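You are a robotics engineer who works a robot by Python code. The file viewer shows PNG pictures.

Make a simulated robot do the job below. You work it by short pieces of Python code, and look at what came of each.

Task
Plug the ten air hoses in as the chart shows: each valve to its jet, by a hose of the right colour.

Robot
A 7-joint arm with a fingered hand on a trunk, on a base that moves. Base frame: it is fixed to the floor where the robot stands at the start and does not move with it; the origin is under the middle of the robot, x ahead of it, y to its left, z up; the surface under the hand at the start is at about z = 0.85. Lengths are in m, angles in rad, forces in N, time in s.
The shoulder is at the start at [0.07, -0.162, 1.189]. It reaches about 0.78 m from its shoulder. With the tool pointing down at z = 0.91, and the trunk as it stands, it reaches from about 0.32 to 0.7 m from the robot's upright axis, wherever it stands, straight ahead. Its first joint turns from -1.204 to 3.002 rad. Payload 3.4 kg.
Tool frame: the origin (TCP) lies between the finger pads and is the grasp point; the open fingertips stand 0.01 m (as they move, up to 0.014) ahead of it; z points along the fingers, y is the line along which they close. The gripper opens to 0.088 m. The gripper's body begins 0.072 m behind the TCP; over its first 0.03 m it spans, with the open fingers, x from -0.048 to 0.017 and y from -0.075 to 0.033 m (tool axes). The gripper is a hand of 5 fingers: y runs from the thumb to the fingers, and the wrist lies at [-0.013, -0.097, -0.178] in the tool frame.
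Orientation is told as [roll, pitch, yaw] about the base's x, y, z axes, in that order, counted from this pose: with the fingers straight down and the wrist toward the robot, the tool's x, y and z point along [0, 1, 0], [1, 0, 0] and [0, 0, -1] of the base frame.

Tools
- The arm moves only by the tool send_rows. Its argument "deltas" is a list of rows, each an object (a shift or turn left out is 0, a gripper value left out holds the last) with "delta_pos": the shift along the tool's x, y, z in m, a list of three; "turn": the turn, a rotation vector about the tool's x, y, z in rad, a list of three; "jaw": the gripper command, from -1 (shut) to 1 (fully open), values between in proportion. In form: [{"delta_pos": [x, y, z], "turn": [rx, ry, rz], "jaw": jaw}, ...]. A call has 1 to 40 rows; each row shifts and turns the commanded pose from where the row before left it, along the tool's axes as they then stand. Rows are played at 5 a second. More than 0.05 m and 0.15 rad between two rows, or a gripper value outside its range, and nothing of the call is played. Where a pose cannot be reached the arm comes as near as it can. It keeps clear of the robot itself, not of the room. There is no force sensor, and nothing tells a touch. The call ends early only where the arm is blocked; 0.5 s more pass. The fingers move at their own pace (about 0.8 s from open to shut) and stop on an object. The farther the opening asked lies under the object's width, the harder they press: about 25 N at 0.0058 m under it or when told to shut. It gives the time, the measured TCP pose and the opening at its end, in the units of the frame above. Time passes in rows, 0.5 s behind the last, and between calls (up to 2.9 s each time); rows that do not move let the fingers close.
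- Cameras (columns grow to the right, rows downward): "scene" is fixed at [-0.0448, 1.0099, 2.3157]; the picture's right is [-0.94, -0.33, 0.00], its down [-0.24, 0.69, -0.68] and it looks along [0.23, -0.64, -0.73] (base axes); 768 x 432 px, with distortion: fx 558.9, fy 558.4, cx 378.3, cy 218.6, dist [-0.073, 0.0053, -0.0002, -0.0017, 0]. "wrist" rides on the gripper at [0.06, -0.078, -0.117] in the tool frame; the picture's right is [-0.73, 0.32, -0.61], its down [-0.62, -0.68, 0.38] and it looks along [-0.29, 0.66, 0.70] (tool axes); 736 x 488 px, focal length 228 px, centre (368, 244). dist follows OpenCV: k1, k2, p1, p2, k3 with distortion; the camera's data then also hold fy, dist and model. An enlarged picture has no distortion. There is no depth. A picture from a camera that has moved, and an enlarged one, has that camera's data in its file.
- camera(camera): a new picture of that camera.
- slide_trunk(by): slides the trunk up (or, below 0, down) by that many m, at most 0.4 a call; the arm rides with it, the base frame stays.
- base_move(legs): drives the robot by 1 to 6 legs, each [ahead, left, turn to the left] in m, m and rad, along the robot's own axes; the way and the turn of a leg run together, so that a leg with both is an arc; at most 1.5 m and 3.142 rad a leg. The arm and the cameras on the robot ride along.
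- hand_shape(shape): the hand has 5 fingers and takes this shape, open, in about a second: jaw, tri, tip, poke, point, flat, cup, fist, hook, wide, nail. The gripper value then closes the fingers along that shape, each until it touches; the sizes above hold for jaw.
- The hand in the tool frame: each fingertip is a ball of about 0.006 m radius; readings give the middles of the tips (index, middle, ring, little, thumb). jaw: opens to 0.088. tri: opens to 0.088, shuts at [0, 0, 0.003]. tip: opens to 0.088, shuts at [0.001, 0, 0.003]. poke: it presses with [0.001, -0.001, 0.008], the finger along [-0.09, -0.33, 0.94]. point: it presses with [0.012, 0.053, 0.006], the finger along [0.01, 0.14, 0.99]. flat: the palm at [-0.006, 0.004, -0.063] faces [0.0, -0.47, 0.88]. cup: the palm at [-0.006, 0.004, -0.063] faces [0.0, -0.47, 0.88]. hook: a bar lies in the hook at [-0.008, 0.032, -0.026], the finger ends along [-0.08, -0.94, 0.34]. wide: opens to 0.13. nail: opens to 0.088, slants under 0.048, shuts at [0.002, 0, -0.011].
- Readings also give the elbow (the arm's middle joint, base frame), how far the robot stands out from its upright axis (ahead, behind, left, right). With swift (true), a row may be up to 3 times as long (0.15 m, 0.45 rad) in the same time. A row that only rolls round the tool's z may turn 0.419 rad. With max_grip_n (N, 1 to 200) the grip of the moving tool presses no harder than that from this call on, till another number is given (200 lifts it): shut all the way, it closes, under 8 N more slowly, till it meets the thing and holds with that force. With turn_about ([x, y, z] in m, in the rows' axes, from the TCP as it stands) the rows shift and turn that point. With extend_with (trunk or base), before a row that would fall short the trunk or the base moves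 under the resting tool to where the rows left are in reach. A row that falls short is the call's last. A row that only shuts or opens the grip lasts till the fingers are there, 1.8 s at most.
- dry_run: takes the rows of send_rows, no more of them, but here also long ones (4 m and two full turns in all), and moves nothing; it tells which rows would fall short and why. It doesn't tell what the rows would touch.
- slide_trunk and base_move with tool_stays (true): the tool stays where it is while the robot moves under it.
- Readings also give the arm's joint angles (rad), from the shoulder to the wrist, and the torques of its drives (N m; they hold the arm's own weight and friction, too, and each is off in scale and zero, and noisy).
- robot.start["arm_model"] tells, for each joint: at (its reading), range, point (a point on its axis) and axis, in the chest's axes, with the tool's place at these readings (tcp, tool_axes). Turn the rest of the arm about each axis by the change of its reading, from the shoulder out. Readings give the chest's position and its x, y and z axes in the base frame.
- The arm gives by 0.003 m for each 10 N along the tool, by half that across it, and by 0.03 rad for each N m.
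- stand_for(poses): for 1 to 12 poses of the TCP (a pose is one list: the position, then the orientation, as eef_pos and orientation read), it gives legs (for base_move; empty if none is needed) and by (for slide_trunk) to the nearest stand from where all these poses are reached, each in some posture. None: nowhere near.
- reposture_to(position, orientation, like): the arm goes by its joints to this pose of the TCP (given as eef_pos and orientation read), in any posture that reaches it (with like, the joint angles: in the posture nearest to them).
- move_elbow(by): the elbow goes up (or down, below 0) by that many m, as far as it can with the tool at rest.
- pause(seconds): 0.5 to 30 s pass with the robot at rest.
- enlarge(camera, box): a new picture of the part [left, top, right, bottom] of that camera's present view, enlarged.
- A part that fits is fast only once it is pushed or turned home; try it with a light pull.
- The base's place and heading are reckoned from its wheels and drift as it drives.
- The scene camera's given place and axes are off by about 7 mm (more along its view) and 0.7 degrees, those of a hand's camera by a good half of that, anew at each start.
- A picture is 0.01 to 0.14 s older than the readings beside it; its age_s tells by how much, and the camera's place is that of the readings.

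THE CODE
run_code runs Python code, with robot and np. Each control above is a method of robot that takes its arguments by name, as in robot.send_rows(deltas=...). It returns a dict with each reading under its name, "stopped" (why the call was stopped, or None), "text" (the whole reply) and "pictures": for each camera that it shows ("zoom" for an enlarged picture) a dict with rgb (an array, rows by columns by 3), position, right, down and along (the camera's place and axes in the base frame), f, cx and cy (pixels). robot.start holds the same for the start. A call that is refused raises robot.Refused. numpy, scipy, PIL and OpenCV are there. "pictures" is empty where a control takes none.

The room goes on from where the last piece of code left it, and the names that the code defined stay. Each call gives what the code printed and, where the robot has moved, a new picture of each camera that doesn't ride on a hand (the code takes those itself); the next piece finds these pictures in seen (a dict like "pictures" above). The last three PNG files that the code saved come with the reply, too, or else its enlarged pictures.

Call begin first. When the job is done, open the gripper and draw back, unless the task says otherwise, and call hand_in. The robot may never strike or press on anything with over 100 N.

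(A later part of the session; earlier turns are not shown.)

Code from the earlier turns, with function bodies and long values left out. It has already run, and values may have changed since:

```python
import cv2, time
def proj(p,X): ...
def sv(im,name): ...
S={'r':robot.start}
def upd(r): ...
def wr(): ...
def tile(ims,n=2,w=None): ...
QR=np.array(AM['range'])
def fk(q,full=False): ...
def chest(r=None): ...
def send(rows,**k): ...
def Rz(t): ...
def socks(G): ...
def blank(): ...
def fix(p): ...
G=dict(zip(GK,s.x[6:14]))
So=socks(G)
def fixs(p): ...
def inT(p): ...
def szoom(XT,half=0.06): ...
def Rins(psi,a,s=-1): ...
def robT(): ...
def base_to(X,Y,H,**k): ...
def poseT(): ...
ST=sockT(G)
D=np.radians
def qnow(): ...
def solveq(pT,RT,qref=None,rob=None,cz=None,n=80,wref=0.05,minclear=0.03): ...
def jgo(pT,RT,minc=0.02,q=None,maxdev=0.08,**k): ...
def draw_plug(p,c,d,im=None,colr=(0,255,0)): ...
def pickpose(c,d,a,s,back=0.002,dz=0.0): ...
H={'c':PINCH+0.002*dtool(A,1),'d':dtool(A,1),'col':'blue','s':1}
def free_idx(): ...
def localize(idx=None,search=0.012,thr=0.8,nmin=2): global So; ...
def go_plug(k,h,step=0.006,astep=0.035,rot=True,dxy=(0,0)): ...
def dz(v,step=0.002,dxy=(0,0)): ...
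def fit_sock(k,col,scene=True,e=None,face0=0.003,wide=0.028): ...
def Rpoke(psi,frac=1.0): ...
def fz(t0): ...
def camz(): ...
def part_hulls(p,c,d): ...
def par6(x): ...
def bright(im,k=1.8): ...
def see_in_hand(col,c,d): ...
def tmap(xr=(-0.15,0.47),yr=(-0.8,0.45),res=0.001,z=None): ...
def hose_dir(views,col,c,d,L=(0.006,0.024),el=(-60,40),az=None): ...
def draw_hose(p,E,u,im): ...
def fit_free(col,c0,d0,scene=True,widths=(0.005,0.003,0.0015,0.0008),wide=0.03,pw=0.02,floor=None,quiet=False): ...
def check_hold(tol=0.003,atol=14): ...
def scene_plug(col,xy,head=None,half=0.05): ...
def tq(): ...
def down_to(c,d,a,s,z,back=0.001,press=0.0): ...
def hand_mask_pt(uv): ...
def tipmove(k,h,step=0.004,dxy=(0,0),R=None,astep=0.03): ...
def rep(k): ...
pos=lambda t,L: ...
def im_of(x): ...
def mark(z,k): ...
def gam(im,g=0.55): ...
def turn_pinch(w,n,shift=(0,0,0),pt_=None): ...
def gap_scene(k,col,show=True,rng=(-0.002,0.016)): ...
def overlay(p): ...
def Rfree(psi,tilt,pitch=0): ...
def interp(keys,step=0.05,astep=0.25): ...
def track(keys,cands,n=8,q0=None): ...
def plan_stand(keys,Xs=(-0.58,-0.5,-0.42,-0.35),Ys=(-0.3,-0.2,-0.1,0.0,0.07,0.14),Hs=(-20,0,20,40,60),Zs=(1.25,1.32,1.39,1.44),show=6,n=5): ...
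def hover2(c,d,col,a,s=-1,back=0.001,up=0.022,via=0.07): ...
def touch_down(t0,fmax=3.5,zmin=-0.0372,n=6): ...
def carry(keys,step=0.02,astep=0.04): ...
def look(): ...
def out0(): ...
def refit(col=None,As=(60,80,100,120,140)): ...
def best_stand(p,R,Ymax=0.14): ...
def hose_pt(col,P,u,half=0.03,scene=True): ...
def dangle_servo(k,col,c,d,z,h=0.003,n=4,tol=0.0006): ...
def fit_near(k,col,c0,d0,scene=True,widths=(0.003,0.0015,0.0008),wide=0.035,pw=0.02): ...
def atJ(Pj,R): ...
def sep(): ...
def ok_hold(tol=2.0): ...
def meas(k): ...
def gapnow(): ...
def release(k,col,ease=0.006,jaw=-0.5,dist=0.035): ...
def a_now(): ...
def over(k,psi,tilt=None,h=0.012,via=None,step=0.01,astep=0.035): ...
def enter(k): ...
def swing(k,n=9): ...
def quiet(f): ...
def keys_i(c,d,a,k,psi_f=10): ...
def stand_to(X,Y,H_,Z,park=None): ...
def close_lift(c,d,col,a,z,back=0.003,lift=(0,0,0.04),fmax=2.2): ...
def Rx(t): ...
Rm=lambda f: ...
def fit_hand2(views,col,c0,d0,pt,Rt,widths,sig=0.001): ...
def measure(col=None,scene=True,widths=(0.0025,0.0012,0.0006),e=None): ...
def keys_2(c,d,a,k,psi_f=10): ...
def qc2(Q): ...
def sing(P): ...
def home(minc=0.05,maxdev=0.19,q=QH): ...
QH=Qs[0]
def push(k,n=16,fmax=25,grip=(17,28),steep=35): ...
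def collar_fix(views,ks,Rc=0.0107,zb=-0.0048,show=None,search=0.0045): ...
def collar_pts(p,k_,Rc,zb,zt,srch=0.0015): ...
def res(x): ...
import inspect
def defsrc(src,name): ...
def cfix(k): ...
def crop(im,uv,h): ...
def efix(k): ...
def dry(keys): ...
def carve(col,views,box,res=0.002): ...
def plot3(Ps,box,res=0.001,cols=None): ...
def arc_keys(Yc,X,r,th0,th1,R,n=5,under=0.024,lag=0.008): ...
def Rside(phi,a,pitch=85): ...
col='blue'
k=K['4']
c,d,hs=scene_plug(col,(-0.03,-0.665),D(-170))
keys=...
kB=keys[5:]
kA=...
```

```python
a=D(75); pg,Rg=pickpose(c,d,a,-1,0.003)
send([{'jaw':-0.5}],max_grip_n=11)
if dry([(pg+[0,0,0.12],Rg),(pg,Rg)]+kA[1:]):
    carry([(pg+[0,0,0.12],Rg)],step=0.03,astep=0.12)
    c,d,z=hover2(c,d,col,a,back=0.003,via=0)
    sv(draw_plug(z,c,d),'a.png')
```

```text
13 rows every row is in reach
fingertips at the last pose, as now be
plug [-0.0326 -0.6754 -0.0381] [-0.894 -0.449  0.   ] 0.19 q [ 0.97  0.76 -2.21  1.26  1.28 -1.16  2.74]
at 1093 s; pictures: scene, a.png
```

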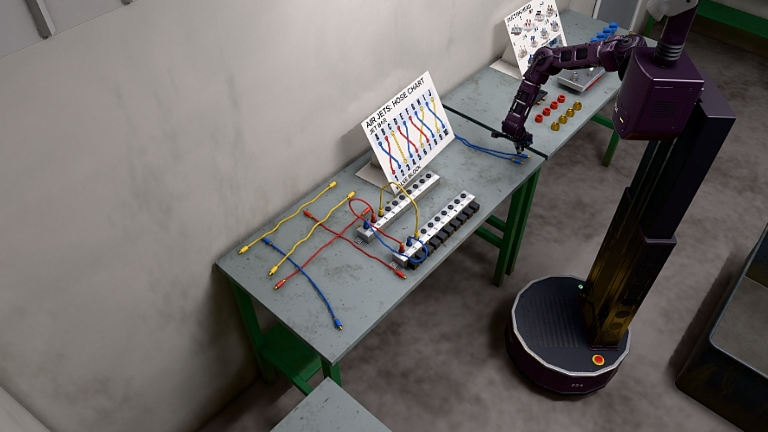

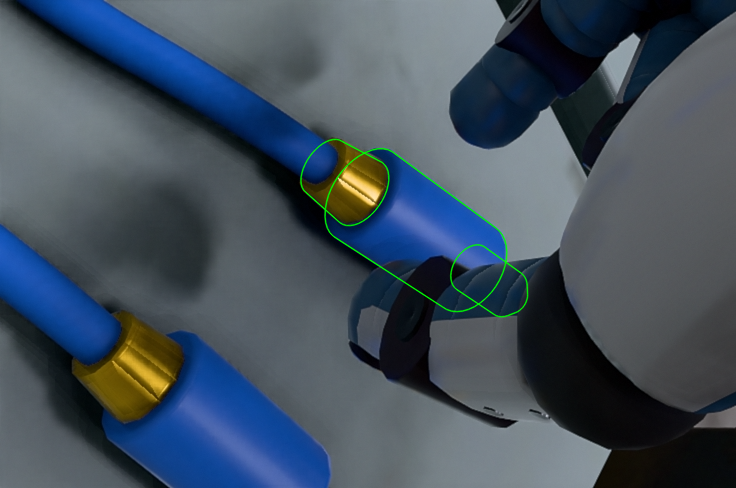

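```python
hs=szoom([-0.03,-0.68,-0.02],0.07); im=gam(hs['rgb']).copy()
pt,Rt=poseT(); tips=pt+np.array(S['r']['fingertips'])@Rt.T
for q_ in proj(hs,tips[[0,4]]): cv2.circle(im,tuple(q_.round().astype(int).tolist()),4,(255,0,255),-1)
im=draw_plug(hs,c,d,im)
print(pt.round(4),G)
sv(tile([im,wr()['rgb']],2),'a.png'); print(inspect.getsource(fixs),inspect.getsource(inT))
```

```text
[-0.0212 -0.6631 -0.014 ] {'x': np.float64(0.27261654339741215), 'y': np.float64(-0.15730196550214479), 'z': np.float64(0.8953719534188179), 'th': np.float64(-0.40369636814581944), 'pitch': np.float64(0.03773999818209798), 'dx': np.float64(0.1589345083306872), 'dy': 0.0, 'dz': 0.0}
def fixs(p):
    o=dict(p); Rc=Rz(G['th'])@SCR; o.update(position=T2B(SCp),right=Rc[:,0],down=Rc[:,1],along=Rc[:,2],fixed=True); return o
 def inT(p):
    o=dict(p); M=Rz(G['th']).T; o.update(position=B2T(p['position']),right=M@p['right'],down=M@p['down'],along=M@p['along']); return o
at 1093 s; pictures: a.png
```

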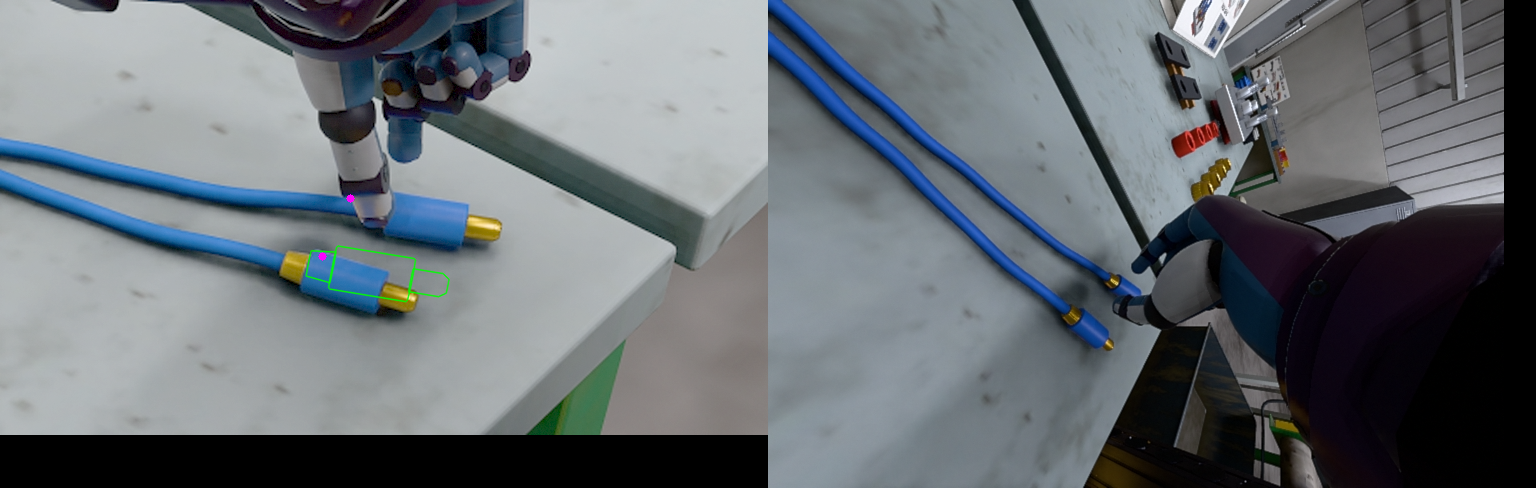

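```python
def shiftG(dY):
    global So
    v=Rz(G['th'])@np.array([0,dY,0]); G['x']+=v[0]; G['y']+=v[1]; So=socks(G)
def reloc():
    "localize, trying also one pitch to either side"
    global So
    g0=dict(G); res=[]
    for s_ in (0,1,-1):
        G.update(g0); shiftG(s_*0.0377); quiet(lambda: localize(search=0.02)); So=socks(G)
        box_={}; 
        def f_(): box_['p']=localize()
        quiet(f_); p=box_['p']; res.append((len(p['obs']) if p['ok'] else 0,-abs(s_),dict(G)))
    print('matches',[r[0] for r in res]); best=max(res,key=lambda r:r[:2]); G.update(best[2]); So=socks(G)
    print('moved %.1f %.1f mm'%((G['x']-g0['x'])*1e3,(G['y']-g0['y'])*1e3)); return localize()
shiftG(0.0377)
c,d,hs=scene_plug(col,(-0.03,-0.665),D(-170))
dz(0.015,step=0.01)
c,d,z=hover2(c,d,col,a,back=0.003,via=0.04)
sv(draw_plug(z,c,d),'a.png')
```

```text
scene plug [-0.0278 -0.6661 -0.0381] [-0.966 -0.259  0.   ] 0.25
plug [-0.0293 -0.668  -0.0381] [-0.966 -0.26   0.   ] 0.16 q [ 0.97  0.68 -2.16  1.2   1.32 -1.22  2.73]
at 1095 s; pictures: scene, a.png
```

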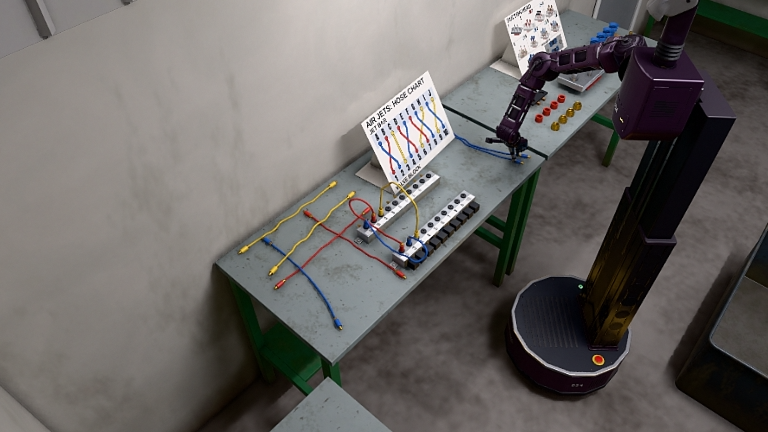

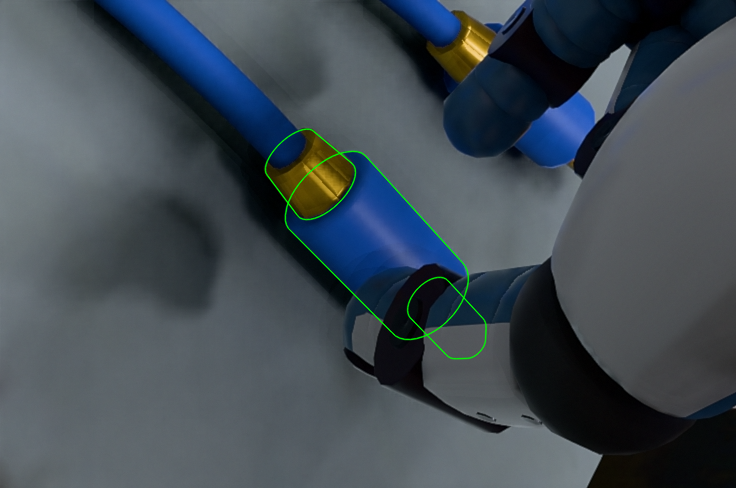

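```python
close_lift(c,d,col,a,z,lift=(-0.004,0,0.035))
sv(tile([H['ims'][0],gam(szoom(poseT()[0]+[0.03,0,0],0.07)['rgb'])],2),'a.png')
```

```text
z -0.0308 fz -0.8
 z -0.0345 fz -1.3
 z -0.0352 fz 0.1
 z -0.0353 fz 0.4
 z -0.0351 fz 4.3
 eased 6.2
[[-0.3, 13.7, 3.4], [-7.1, -3.4, -39.6], [-0.1, -11.9, 3.2]]
plug [-0.0321 -0.6661 -0.0018] [-0.97 -0.24  0.09] err 0.29 | tool [-2.4  0.5  3. ] [-0.98 -0.02  0.17] a 80 out -0.0 along 2.8 sh [0. 0. 0.] 
(np.float64(-0.7), np.float64(2.3))
at 1103 s; pictures: scene, a.png
```

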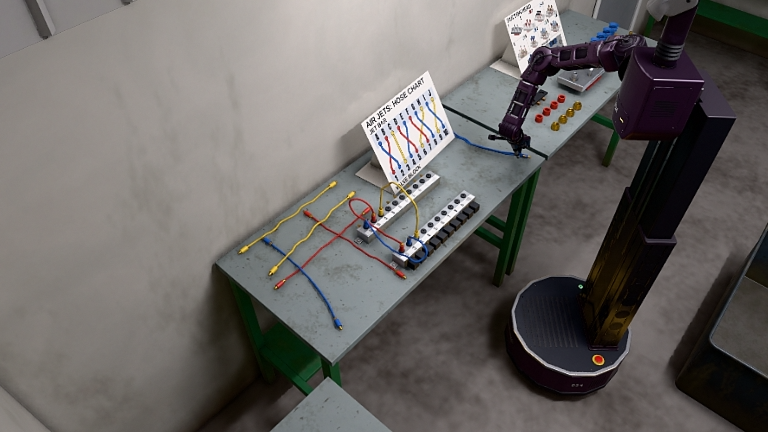

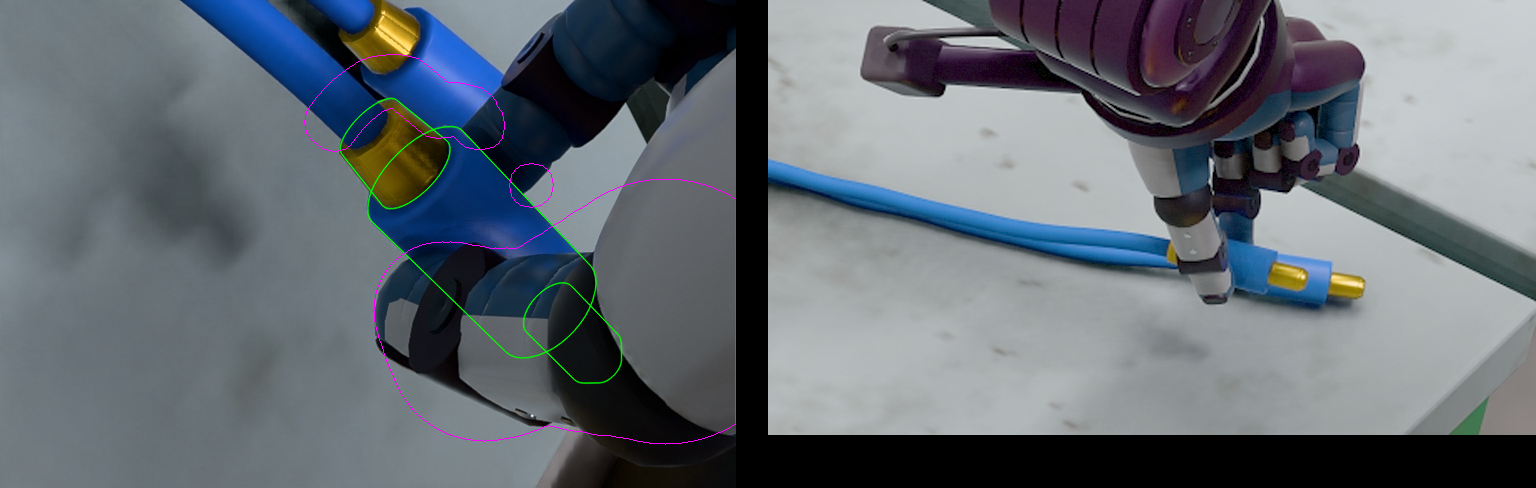

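```python
send([{'jaw':-1}],max_grip_n=14)
keys=[([-0.04,-0.65,0.05],Rside(0,78)),([-0.05,-0.62,0.12],Rside(-8,70,95))]
if dry(keys):
    carry(keys,step=0.012,astep=0.06); print(qnow().round(2),sep())
    refit(As=(60,75,90,105))
    sv(tile([H['ims'][0],gam(szoom(poseT()[0]+[0.08,0,-0.05],0.16)['rgb']),wr()['rgb']],2),'a.png')
```

```text
5 rows every row is in reach
fingertips at the last pose, as now be
[-0.28  1.2  -0.59  1.47  2.66 -0.74  1.02] 0.022808331810985214
plug [-0.0527 -0.6187  0.1188] [-0.98  0.    0.18] err 0.26 | tool [-2.5  0.2  2.7] [-0.97 -0.1   0.21] a 78 out -0.4 along 2.8 sh [0. 0. 0.] 
(np.float64(-0.6), np.float64(2.6))
at 1117 s; pictures: scene, a.png
```

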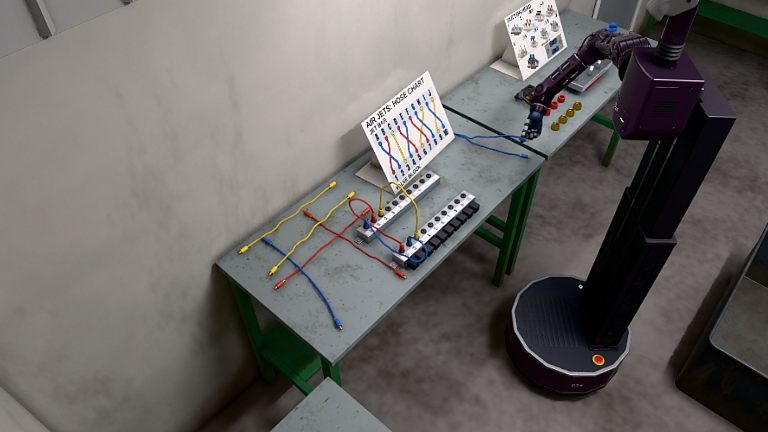

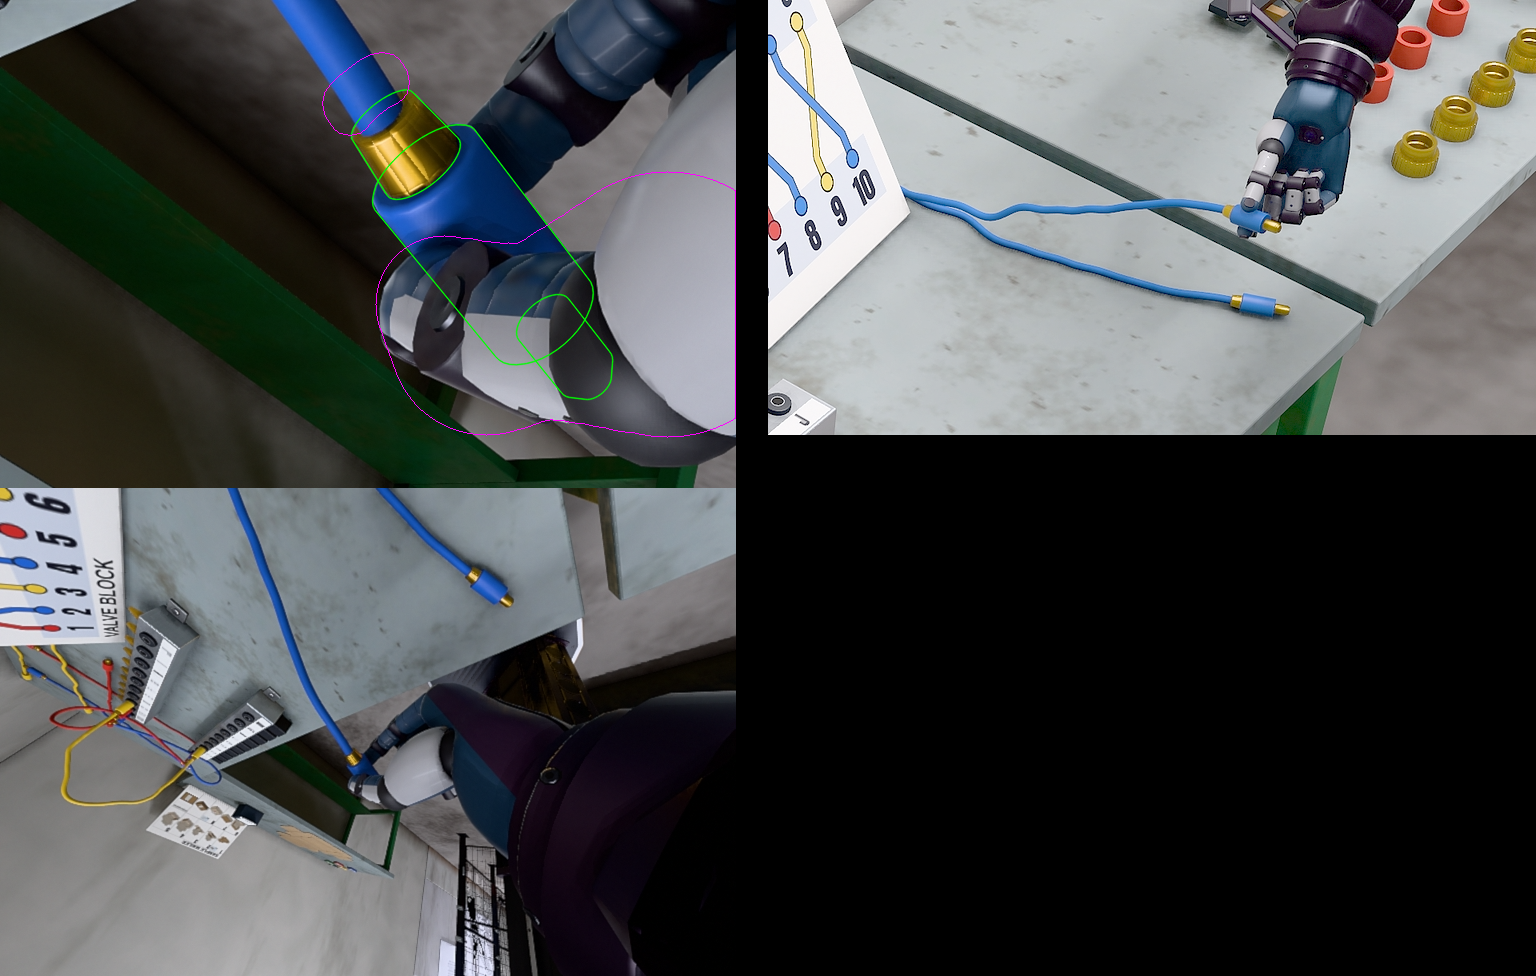

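```python
def base_carry(X,Y,Hdeg,n=4,only=None):
    "drive so that the tool rides along a straight line"
    x,y,h=robT(); pt=poseT()[0][:2]; R2=lambda t:Rz(t)[:2,:2]; rel=R2(-h)@(pt-[x,y]); H1=D(Hdeg); p1=np.array([X,Y])+R2(H1)@rel; legs=[]; b=np.array([x,y]); hb=h
    for t in np.linspace(0,1,n+1)[1:]:
        h2=h+(H1-h)*t; b2=pt+(p1-pt)*t-R2(h2)@rel; dh=h2-hb; v=R2(-(hb+dh/2))@(b2-b)
        legs.append([float(v[0]),float(v[1]),float(dh)]); b,hb=b2,h2
    r=upd(robot.base_move(legs=legs[:only])); print('base',robT().round(3),'tool',poseT()[0].round(3),'aim',p1.round(3),r['stopped'])
carry([([-0.06,-0.58,0.2],None)],step=0.012); print(qnow().round(2))
base_carry(-0.43,-0.02,0,n=4,only=2); print(sep())
sv(tile([gam(szoom([0.08,-0.5,0.05],0.2)['rgb']),wr()['rgb']],2),'a.png')
```

```text
[-0.6   1.38 -0.22  1.85  2.57 -0.56  1.3 ]
base [-0.475 -0.307  0.337] tool [-0.083 -0.437  0.201] aim [-0.103 -0.276] None
0.022808331810985214
at 1125 s; pictures: scene, a.png
```

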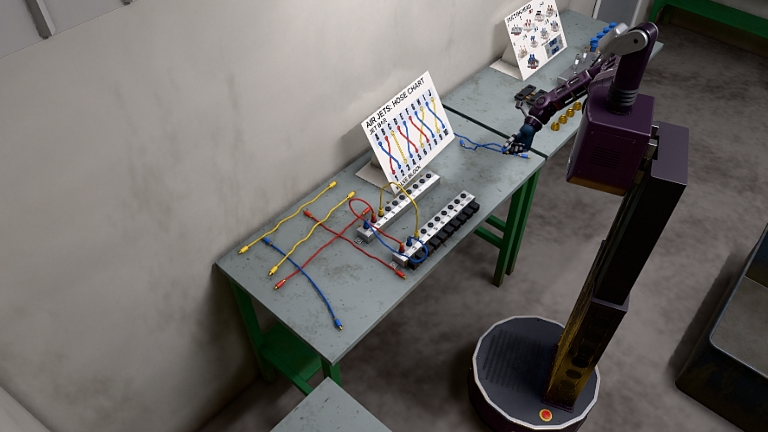

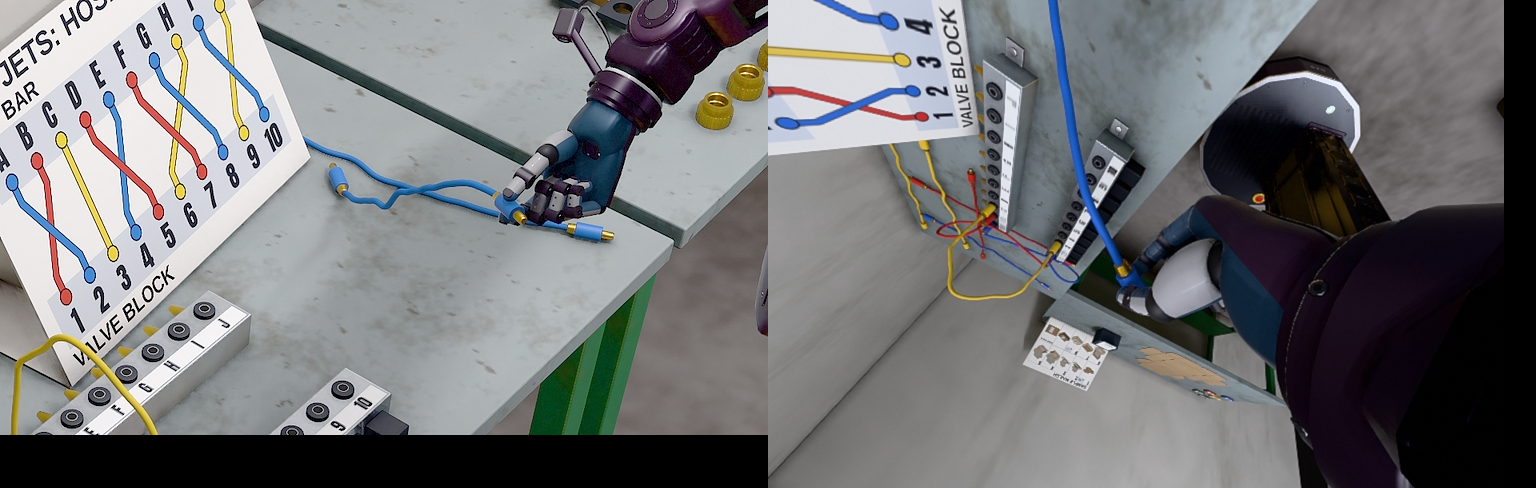

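```python
pt,Rt=poseT()
keys=[([-0.02,-0.40,0.13],Rz(D(8))@Rt)]
if dry(keys): carry(keys,step=0.012)
base_carry(-0.45,-0.02,0,n=2); print(sep(),qnow().round(2))
p=reloc()
refit(As=(45,60,75,90))
sv(tile([gam(szoom([0.08,-0.38,0.05],0.2)['rgb']),overlay(inT(fix(wr())))],2),'a.png')
```

```text
1 rows every row is in reach
fingertips at the last pose, as now be
base [-0.452 -0.012 -0.013] tool [-0.056 -0.259  0.131] aim [-0.054 -0.26 ] None
0.022283177511297617 [ 0.1   0.98 -0.59  1.35  2.17 -0.96  1.42]
matches [9, 9, 8]
moved -3.3 -10.5 mm
localized ['4', '6', '7', '8', 'D', 'E', 'F', 'G', 'H', 'I'] res 0.03 shift [0.  0.  0.4] turn [ 0.2 -3.6  0. ]
plug [-0.0528 -0.2482  0.1309] [-0.65  0.73  0.22] err 0.31 | tool [-2.  -0.1  3.9] [-0.87 -0.14  0.48] a 61 out 0.1 along 2.7 sh [0. 0. 0.] 
(np.float64(0.2), np.float64(2.8))
at 1151 s; pictures: scene, a.png
```

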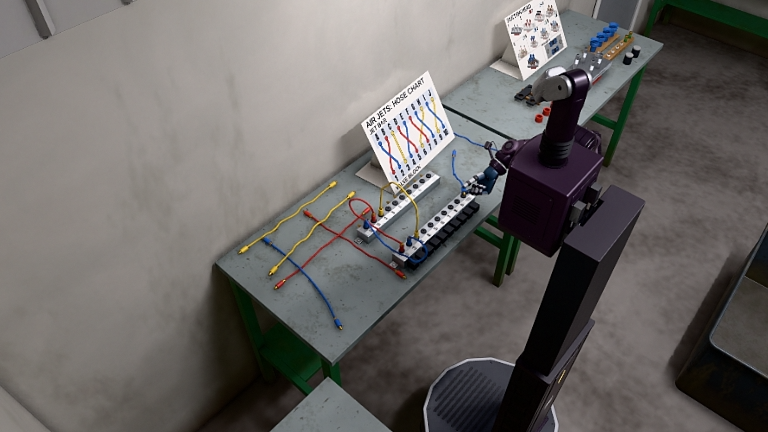

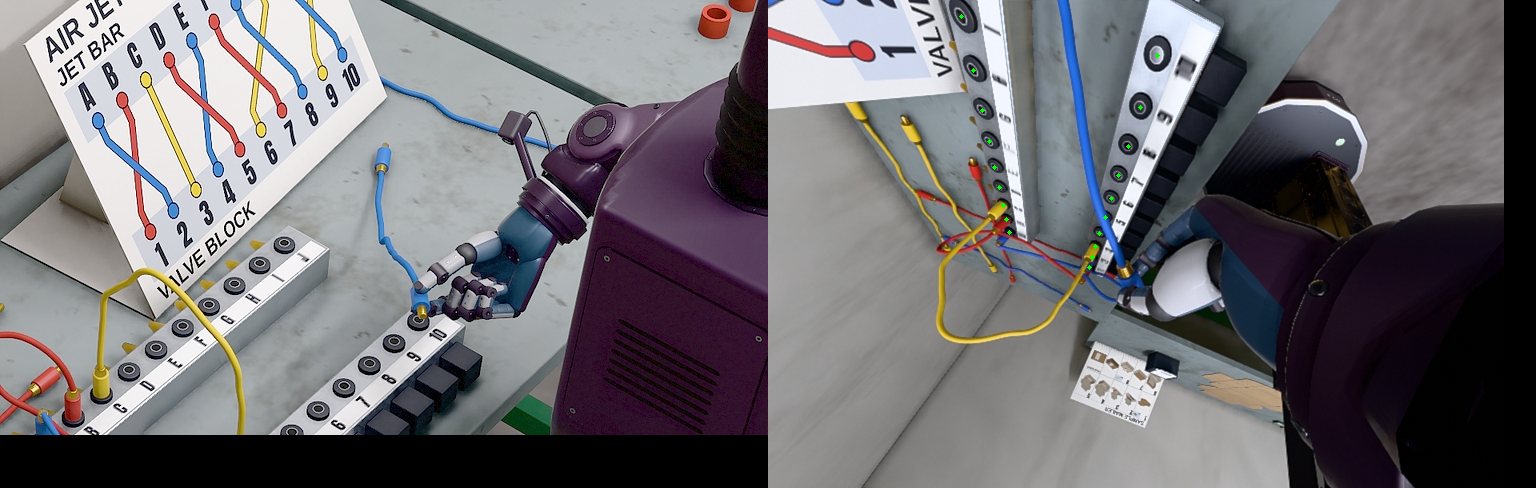

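```python
keys=[([-0.02,-0.19,0.09],Rside(-56,42,90))]
if dry(keys+[([-0.005,-0.2,0.08],Rside(-56,40,0)),(ST[k]+[0,0,0.035],Rins(D(-30),D(38))),(ST[k]+[0,0,0.01],Rins(D(-30),D(33)))]):
    carry(keys,step=0.008,astep=0.04); refit(As=(35,50,65)); print(qnow().round(2))
    sv(tile([gam(szoom([0.06,-0.32,0.03],0.15)['rgb']),H['ims'][0]],2),'a.png')
```

```text
8 rows every row is in reach
fingertips at the last pose, as now be
plug [-0.0215 -0.1888  0.0881] [-0.7   0.71  0.1 ] err 0.30 | tool [-2.6  0.5  4.8] [-0.79 -0.1   0.61] a 52 out 0.1 along 3.6 sh [0. 0. 0.] 
(np.float64(-0.3), np.float64(3.0))
[ 0.34  0.74 -0.72  1.07  1.98 -1.09  1.29]
at 1160 s; pictures: scene, a.png
```

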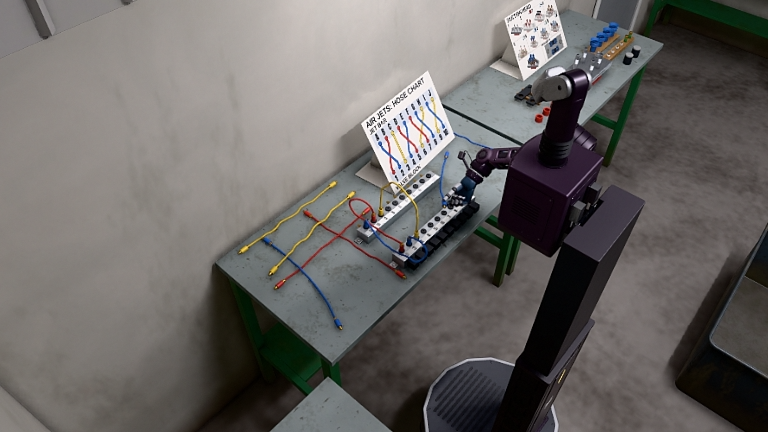

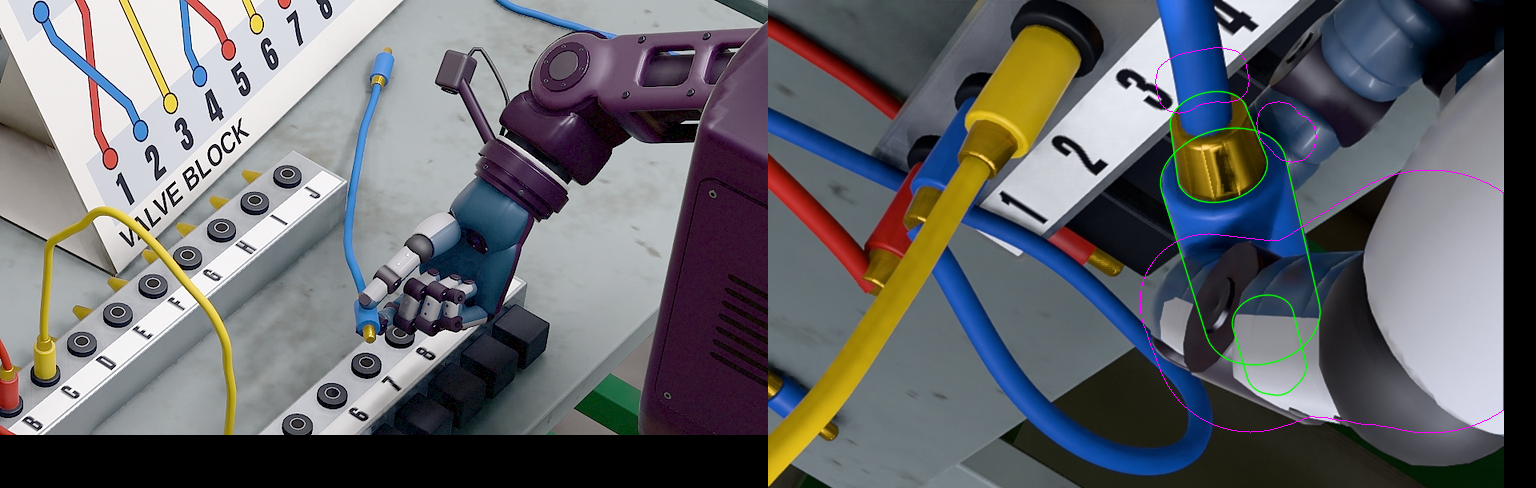

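```python
turn_pinch([0,0,D(13)],6); look(); turn_pinch([0,0,D(-11)],5); send([{'jaw':-1}],max_grip_n=16); look()
print('plug heading',np.degrees(np.arctan2(H['dw'][1],H['dw'][0])))
phi=np.degrees(np.arctan2(-H['dw'][1],-H['dw'][0])); an_=a_now()
keys=[([-0.012,-0.2,0.08],Rside(phi,an_,45))]
carry(keys,step=0.008,astep=0.05); look()
keys=[([0.0,-0.205,0.07],Rside(phi,an_,5))]
carry(keys,step=0.008,astep=0.05); look(); print(qnow().round(2))
sv(tile([gam(szoom([0.06,-0.3,0.05],0.15)['rgb']),H['ims'][0],wr()['rgb']],2),'a.png')
```

```text
plug [-0.0207 -0.1889  0.0884] [-0.78  0.61  0.13] err 0.33 | tool [-2.3  0.   4.4] [-0.72 -0.13  0.68] a 47 out -0.4 along 3.2 sh [0. 0. 0.] 
plug [-0.02   -0.1879  0.0886] [-0.58  0.81  0.08] err 0.36 | tool [-1.4  0.2  4.3] [-0.66 -0.08  0.75] a 42 out -0.1 along 2.5 sh [0. 0. 0.] 
plug heading 125.79622241251961
plug [-0.0137 -0.1965  0.0737] [-0.49  0.66 -0.57] err 0.35 | tool [-3.3  2.7  8.1] [-0.66 -0.19  0.72] a 43 out 1.1 along 6.0 sh [0. 0. 0.] 
plug [ 0.0027 -0.205   0.0611] [-0.17  0.18 -0.97] err 0.37 | tool [-4.5  2.3  8.1] [-0.67 -0.16  0.72] a 43 out 0.4 along 6.9 sh [0. 0. 0.] 
[ 0.05  0.7  -0.75  1.74 -0.33 -0.87  2.36]
at 1176 s; pictures: scene, a.png
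```

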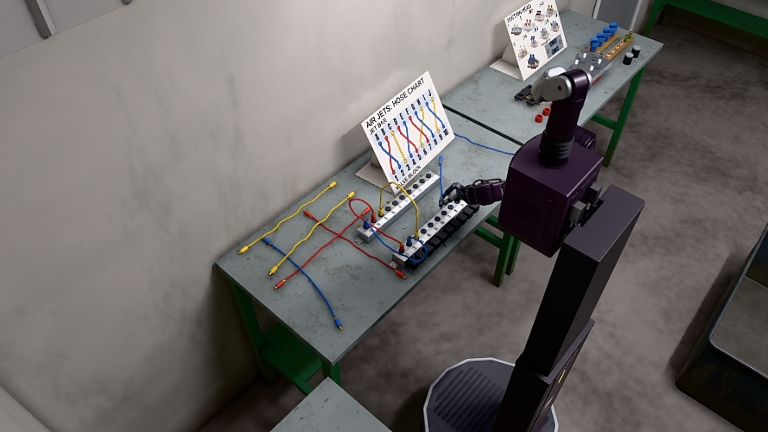

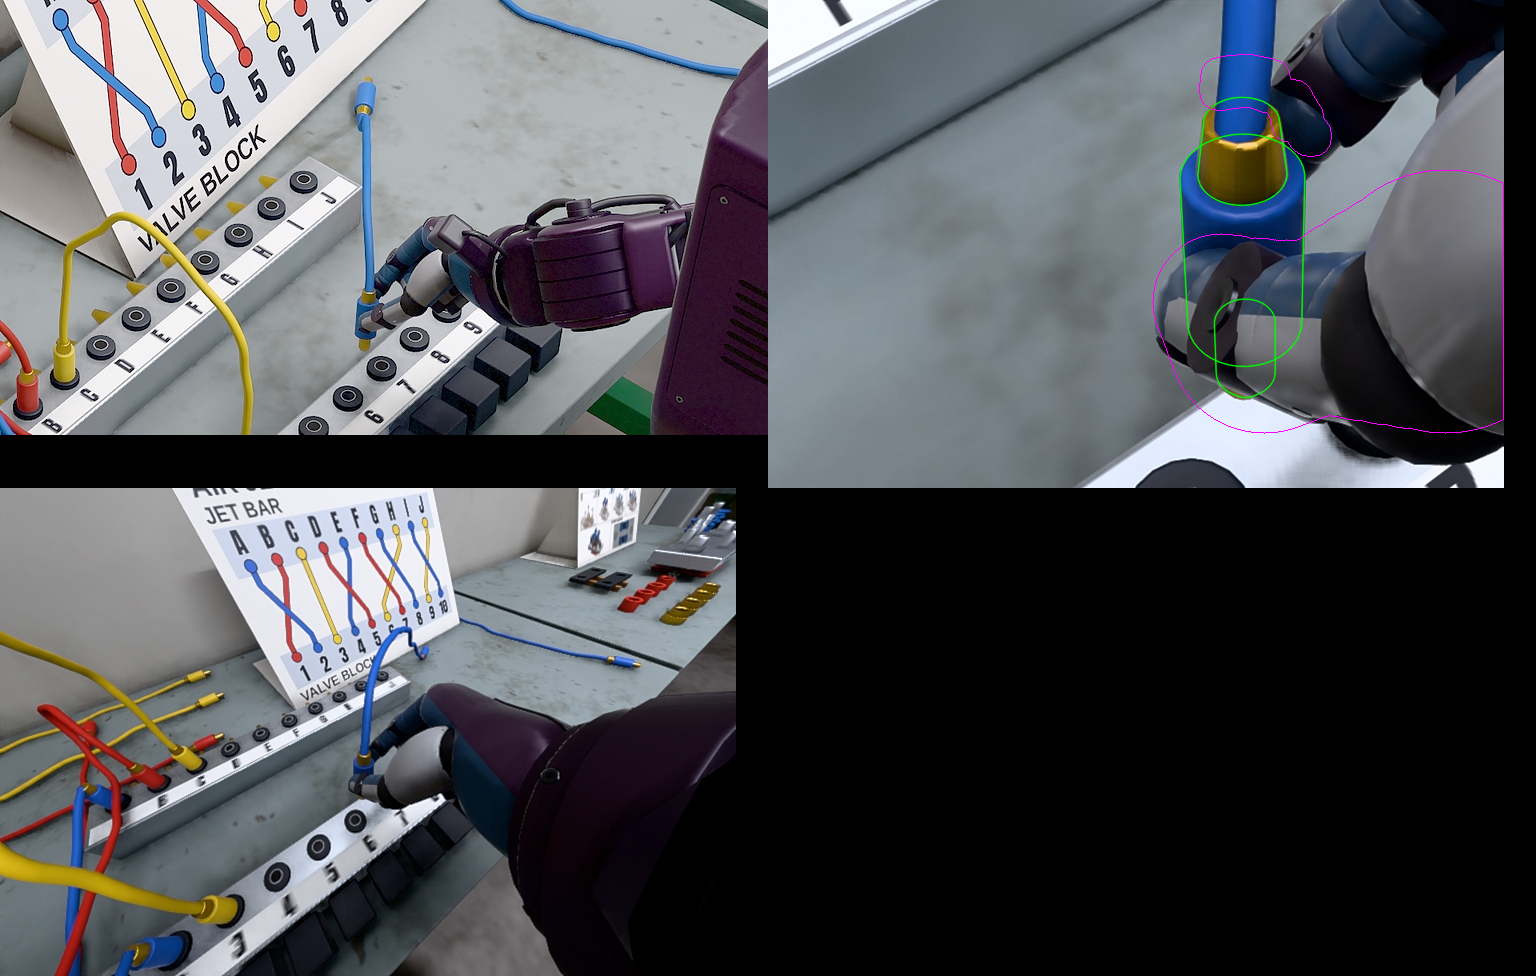

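```python
measure(); 
over(k,-33,38,step=0.006,astep=0.03); print(qnow().round(2))
sv(tile(H['ims']+[gam(szoom([0.05,-0.22,0.05],0.13)['rgb']),wr()['rgb']],2,700),'a.png')
```

```text
plug [ 0.0018 -0.2055  0.0612] [-0.17  0.22 -0.96] err 0.34 | tool [-4.5  2.   8.8] [-0.66 -0.2   0.73] a 42 out 0.6 along 7.4 sh [ 0.9  1.1 -0.5] 
2 rows every row is in reach
fingertips at the last pose, as now be
plug [ 0.0063 -0.1134  0.0437] [-0.03  0.36 -0.93] err 0.34 | tool [-3.4  1.2 10.8] [-0.35 -0.23  0.91] a 21 out -0.4 along 8.5 sh [0. 0. 0.] 
(np.float64(-0.2), np.float64(6.9))
plug [ 0.0054 -0.1149  0.0445] [-0.03  0.36 -0.93] err 0.31 | tool [-3.1  0.9 10.4] [-0.35 -0.22  0.91] a 21 out -0.3 along 8.2 sh [ 0.3  0.5 -0.1] e
   tip ball [ 4.8  6.1 24.5] tilt 21.3 gap 32.4 tips [[0.1, 12.0, 4.3], [-0.2, -9.8, 2.4]]
[ 0.18  0.61 -0.94  1.64 -0.36 -0.73  2.14]
at 1193 s; pictures: scene, a.png
```

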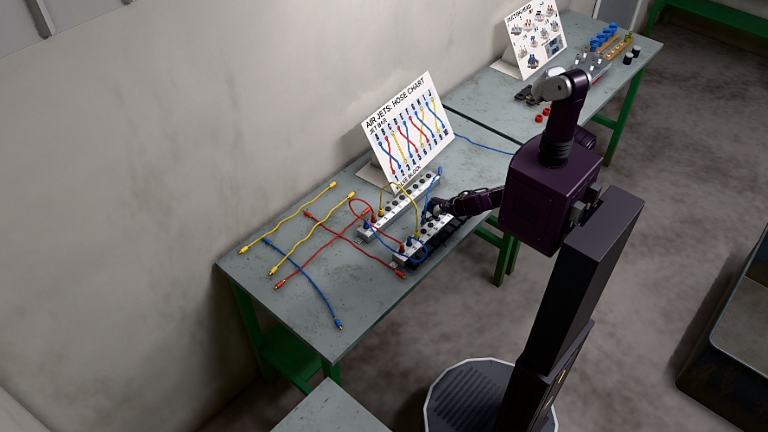

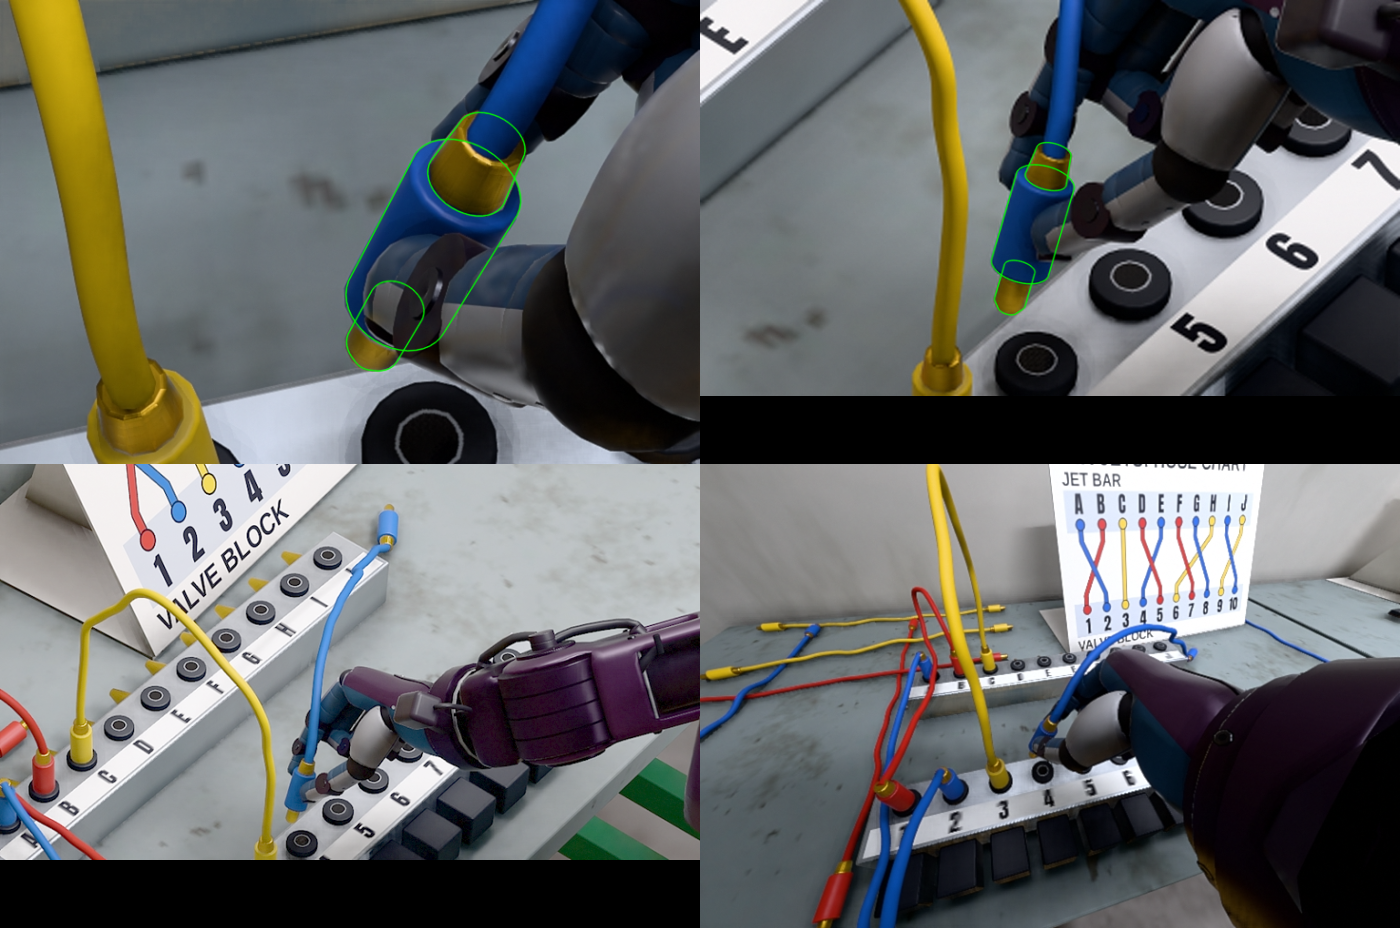

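```python
tp=enter(k)
if np.linalg.norm(tp[:2])<0.0025 and tp[2]<0.002: swing(k)
sv(tile(H['ims'],2,700),'a.png')
```

```text
plug [-0.0003 -0.1203  0.0281] [-0.01  0.38 -0.93] err 0.32 | tool [-2.9  0.9 11. ] [-0.33 -0.22  0.92] a 20 out -0.2 along 8.7 sh [ 0.1  0.5 -0.2] e
   tip ball [-0.6  1.   8.2] tilt 22.2 gap 16.1 tips [[0.1, 12.0, 4.3], [-0.2, -9.8, 2.4]]
plug [ 0.0001 -0.1209  0.0216] [ 0.02  0.37 -0.93] err 0.33 | tool [-2.6  0.5 10.7] [-0.32 -0.19  0.93] a 19 out -0.0 along 8.5 sh [ 0.1  0.4 -0.2] e
   tip ball [0.4 0.3 1.7] tilt 21.8 gap 9.6 tips [[0.1, 12.0, 4.3], [-0.2, -9.8, 2.4]]
fz -0.2
plug [ 0.0004 -0.121   0.0207] [ 0.02  0.36 -0.93] err 0.36 | tool [-2.6  0.6 10.6] [-0.33 -0.19  0.93] a 20 out -0.0 along 8.4 sh [ 0.2  0.5 -0.2] e
   tip ball [ 0.7 -0.   0.6] tilt 21.2 gap 8.6 tips [[0.1, 12.0, 4.3], [-0.2, -9.8, 2.4]]
fz 1.3
plug [-0.0004 -0.1213  0.0208] [ 0.03  0.33 -0.94] err 0.37 | tool [-1.7  0.8  9.9] [-0.35 -0.16  0.92] a 21 out 0.8 along 7.4 sh [-0.   0.4 -0.3] e
   tip ball [ 0.2 -0.9  0.5] tilt 19.4 gap 8.5 tips [[0.8, 11.3, 3.8], [-0.2, -9.8, 2.4]]
fz 3.7
plug [-0.0004 -0.1211  0.0208] [ 0.03  0.32 -0.95] err 0.37 | tool [-2.2  1.2 10. ] [-0.36 -0.16  0.92] a 22 out 0.4 along 7.6 sh [ 0.2  0.3 -0.3] e
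   tip ball [ 0.2 -1.1  0.5] tilt 18.6 gap 8.5 tips [[0.2, 12.6, 3.4], [-0.1, -9.4, 3.1]]
fz 3.7
plug [-0.0003 -0.1199  0.0212] [ 0.02  0.26 -0.97] err 0.39 | tool [-2.7  1.8  9.9] [-0.42 -0.13  0.9 ] a 25 out 0.3 along 7.7 sh [ 0.   0.3 -0.2] e
   tip ball [ 0.2 -1.1  0.4] tilt 15.0 gap 8.6 tips [[0.2, 12.6, 3.4], [-0.1, -9.4, 3.1]]
fz 4.1
plug [ 0.0001 -0.1188  0.0212] [ 0.    0.22 -0.97] err 0.39 | tool [-2.9  1.7  9.5] [-0.45 -0.13  0.88] a 27 out 0.3 along 7.4 sh [-0.1  0.2 -0.3] e
   tip ball [ 0.1 -0.8  0.2] tilt 12.9 gap 8.5 tips [[0.2, 12.6, 3.4], [-0.1, -9.4, 3.1]]
fz 4.8
plug [ 0.0003 -0.1161  0.0213] [-0.02  0.11 -0.99] err 0.42 | tool [-3.7  1.8  8.9] [-0.55 -0.09  0.83] a 33 out 0.1 along 7.4 sh [-0.   0.  -0.3] e
   tip ball [-0.1 -0.4 -0.1] tilt 6.7 gap 8.4 tips [[0.2, 12.6, 3.4], [-0.1, -9.4, 3.1]]
fz 5.8
plug [-0.0002 -0.1145  0.0196] [ 0.01  0.04 -1.  ] err 0.43 | tool [-4.7  2.1  8.8] [-0.58 -0.03  0.81] a 36 out -0.4 along 8.0 sh [ 0.2  0.1 -0.2] e
   tip ball [-0.  -0.4 -1.9] tilt 2.4 gap 6.6 tips [[0.2, 12.6, 3.4], [-1.0, -9.1, 1.4]]
fz 4.4
at 1211 s; pictures: scene, a.png
```

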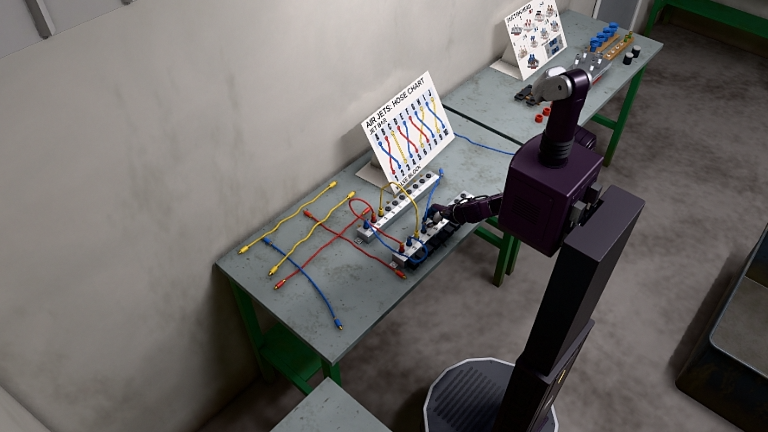

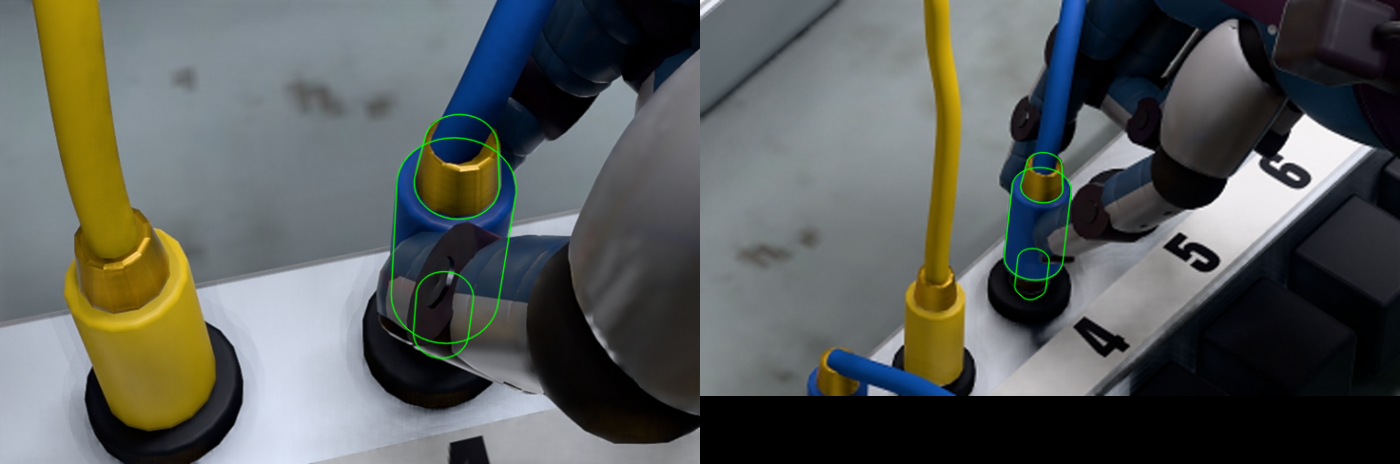

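```python
ok=push(k); print(ok)
ims=H['ims']
if ok:
    g,im=release(k,col); g2,im2=gap_scene(k,col); ims=im+[im2,wr()['rgb']]
sv(tile(ims,2,700),'a.png')
```

```text
gap 6.4 top [ 0.6 -0.2] [-0.031  0.005] out 0.1 along 7.6 fz 1.9 tcp z 0.0273 hand 38 err 0.46
   gap 6.3 top [0.8 0.4] [-0.035 -0.016] out 0.1 along 7.2 fz 4.2 tcp z 0.0263 hand 35 err 0.44
   gap 5.9 top [0.4 0.4] [-0.027 -0.01 ] out 0.3 along 6.9 fz 8.8 tcp z 0.0268 hand 35 err 0.44
   gap 5.1 top [0.1 0.6] [-0.016 -0.013] out 0.4 along 6.3 fz 12.3 tcp z 0.0262 hand 35 err 0.45
   gap 4.9 top [-0.4  0.4] [-0.003 -0.003] out 0.7 along 5.6 fz 14.0 tcp z 0.0254 hand 35 err 0.45
   gap 4.7 top [-0.3  0.3] [-0.005 -0.002] out 0.7 along 5.6 fz 14.2 tcp z 0.0252 hand 35 err 0.45
   gap 2.9 top [-0.8  0.6] [ 0.012 -0.001] out 1.2 along 4.7 fz 13.7 tcp z 0.0218 hand 35 err 0.45
   gap 0.9 top [-0.   0.7] [-0.004 -0.02 ] out 1.1 along 4.5 fz 12.1 tcp z 0.0207 hand 35 err 0.45
   gap 1.2 top [-0.5  0.9] [ 0.007 -0.013] out 1.2 along 4.3 fz 15.5 tcp z 0.0203 hand 35 err 0.45
   gap 0.7 top [-0.2  0.4] [ 0.011 -0.012] out 1.2 along 4.1 fz 19.8 tcp z 0.0202 hand 35 err 0.45
   gap 0.6 top [-0.2  0.3] [ 0.014 -0.011] out 1.2 along 4.1 fz 19.8 tcp z 0.0201 hand 35 err 0.46
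True
fz 7.4
4 gap -0.9 mm tilt [ 1.2 -0.9] xy [ 0.2 -0.1] fit 0.40
4 collar gap -0.8 score 0.62 dx 0
at 1223 s; pictures: scene, a.png
```

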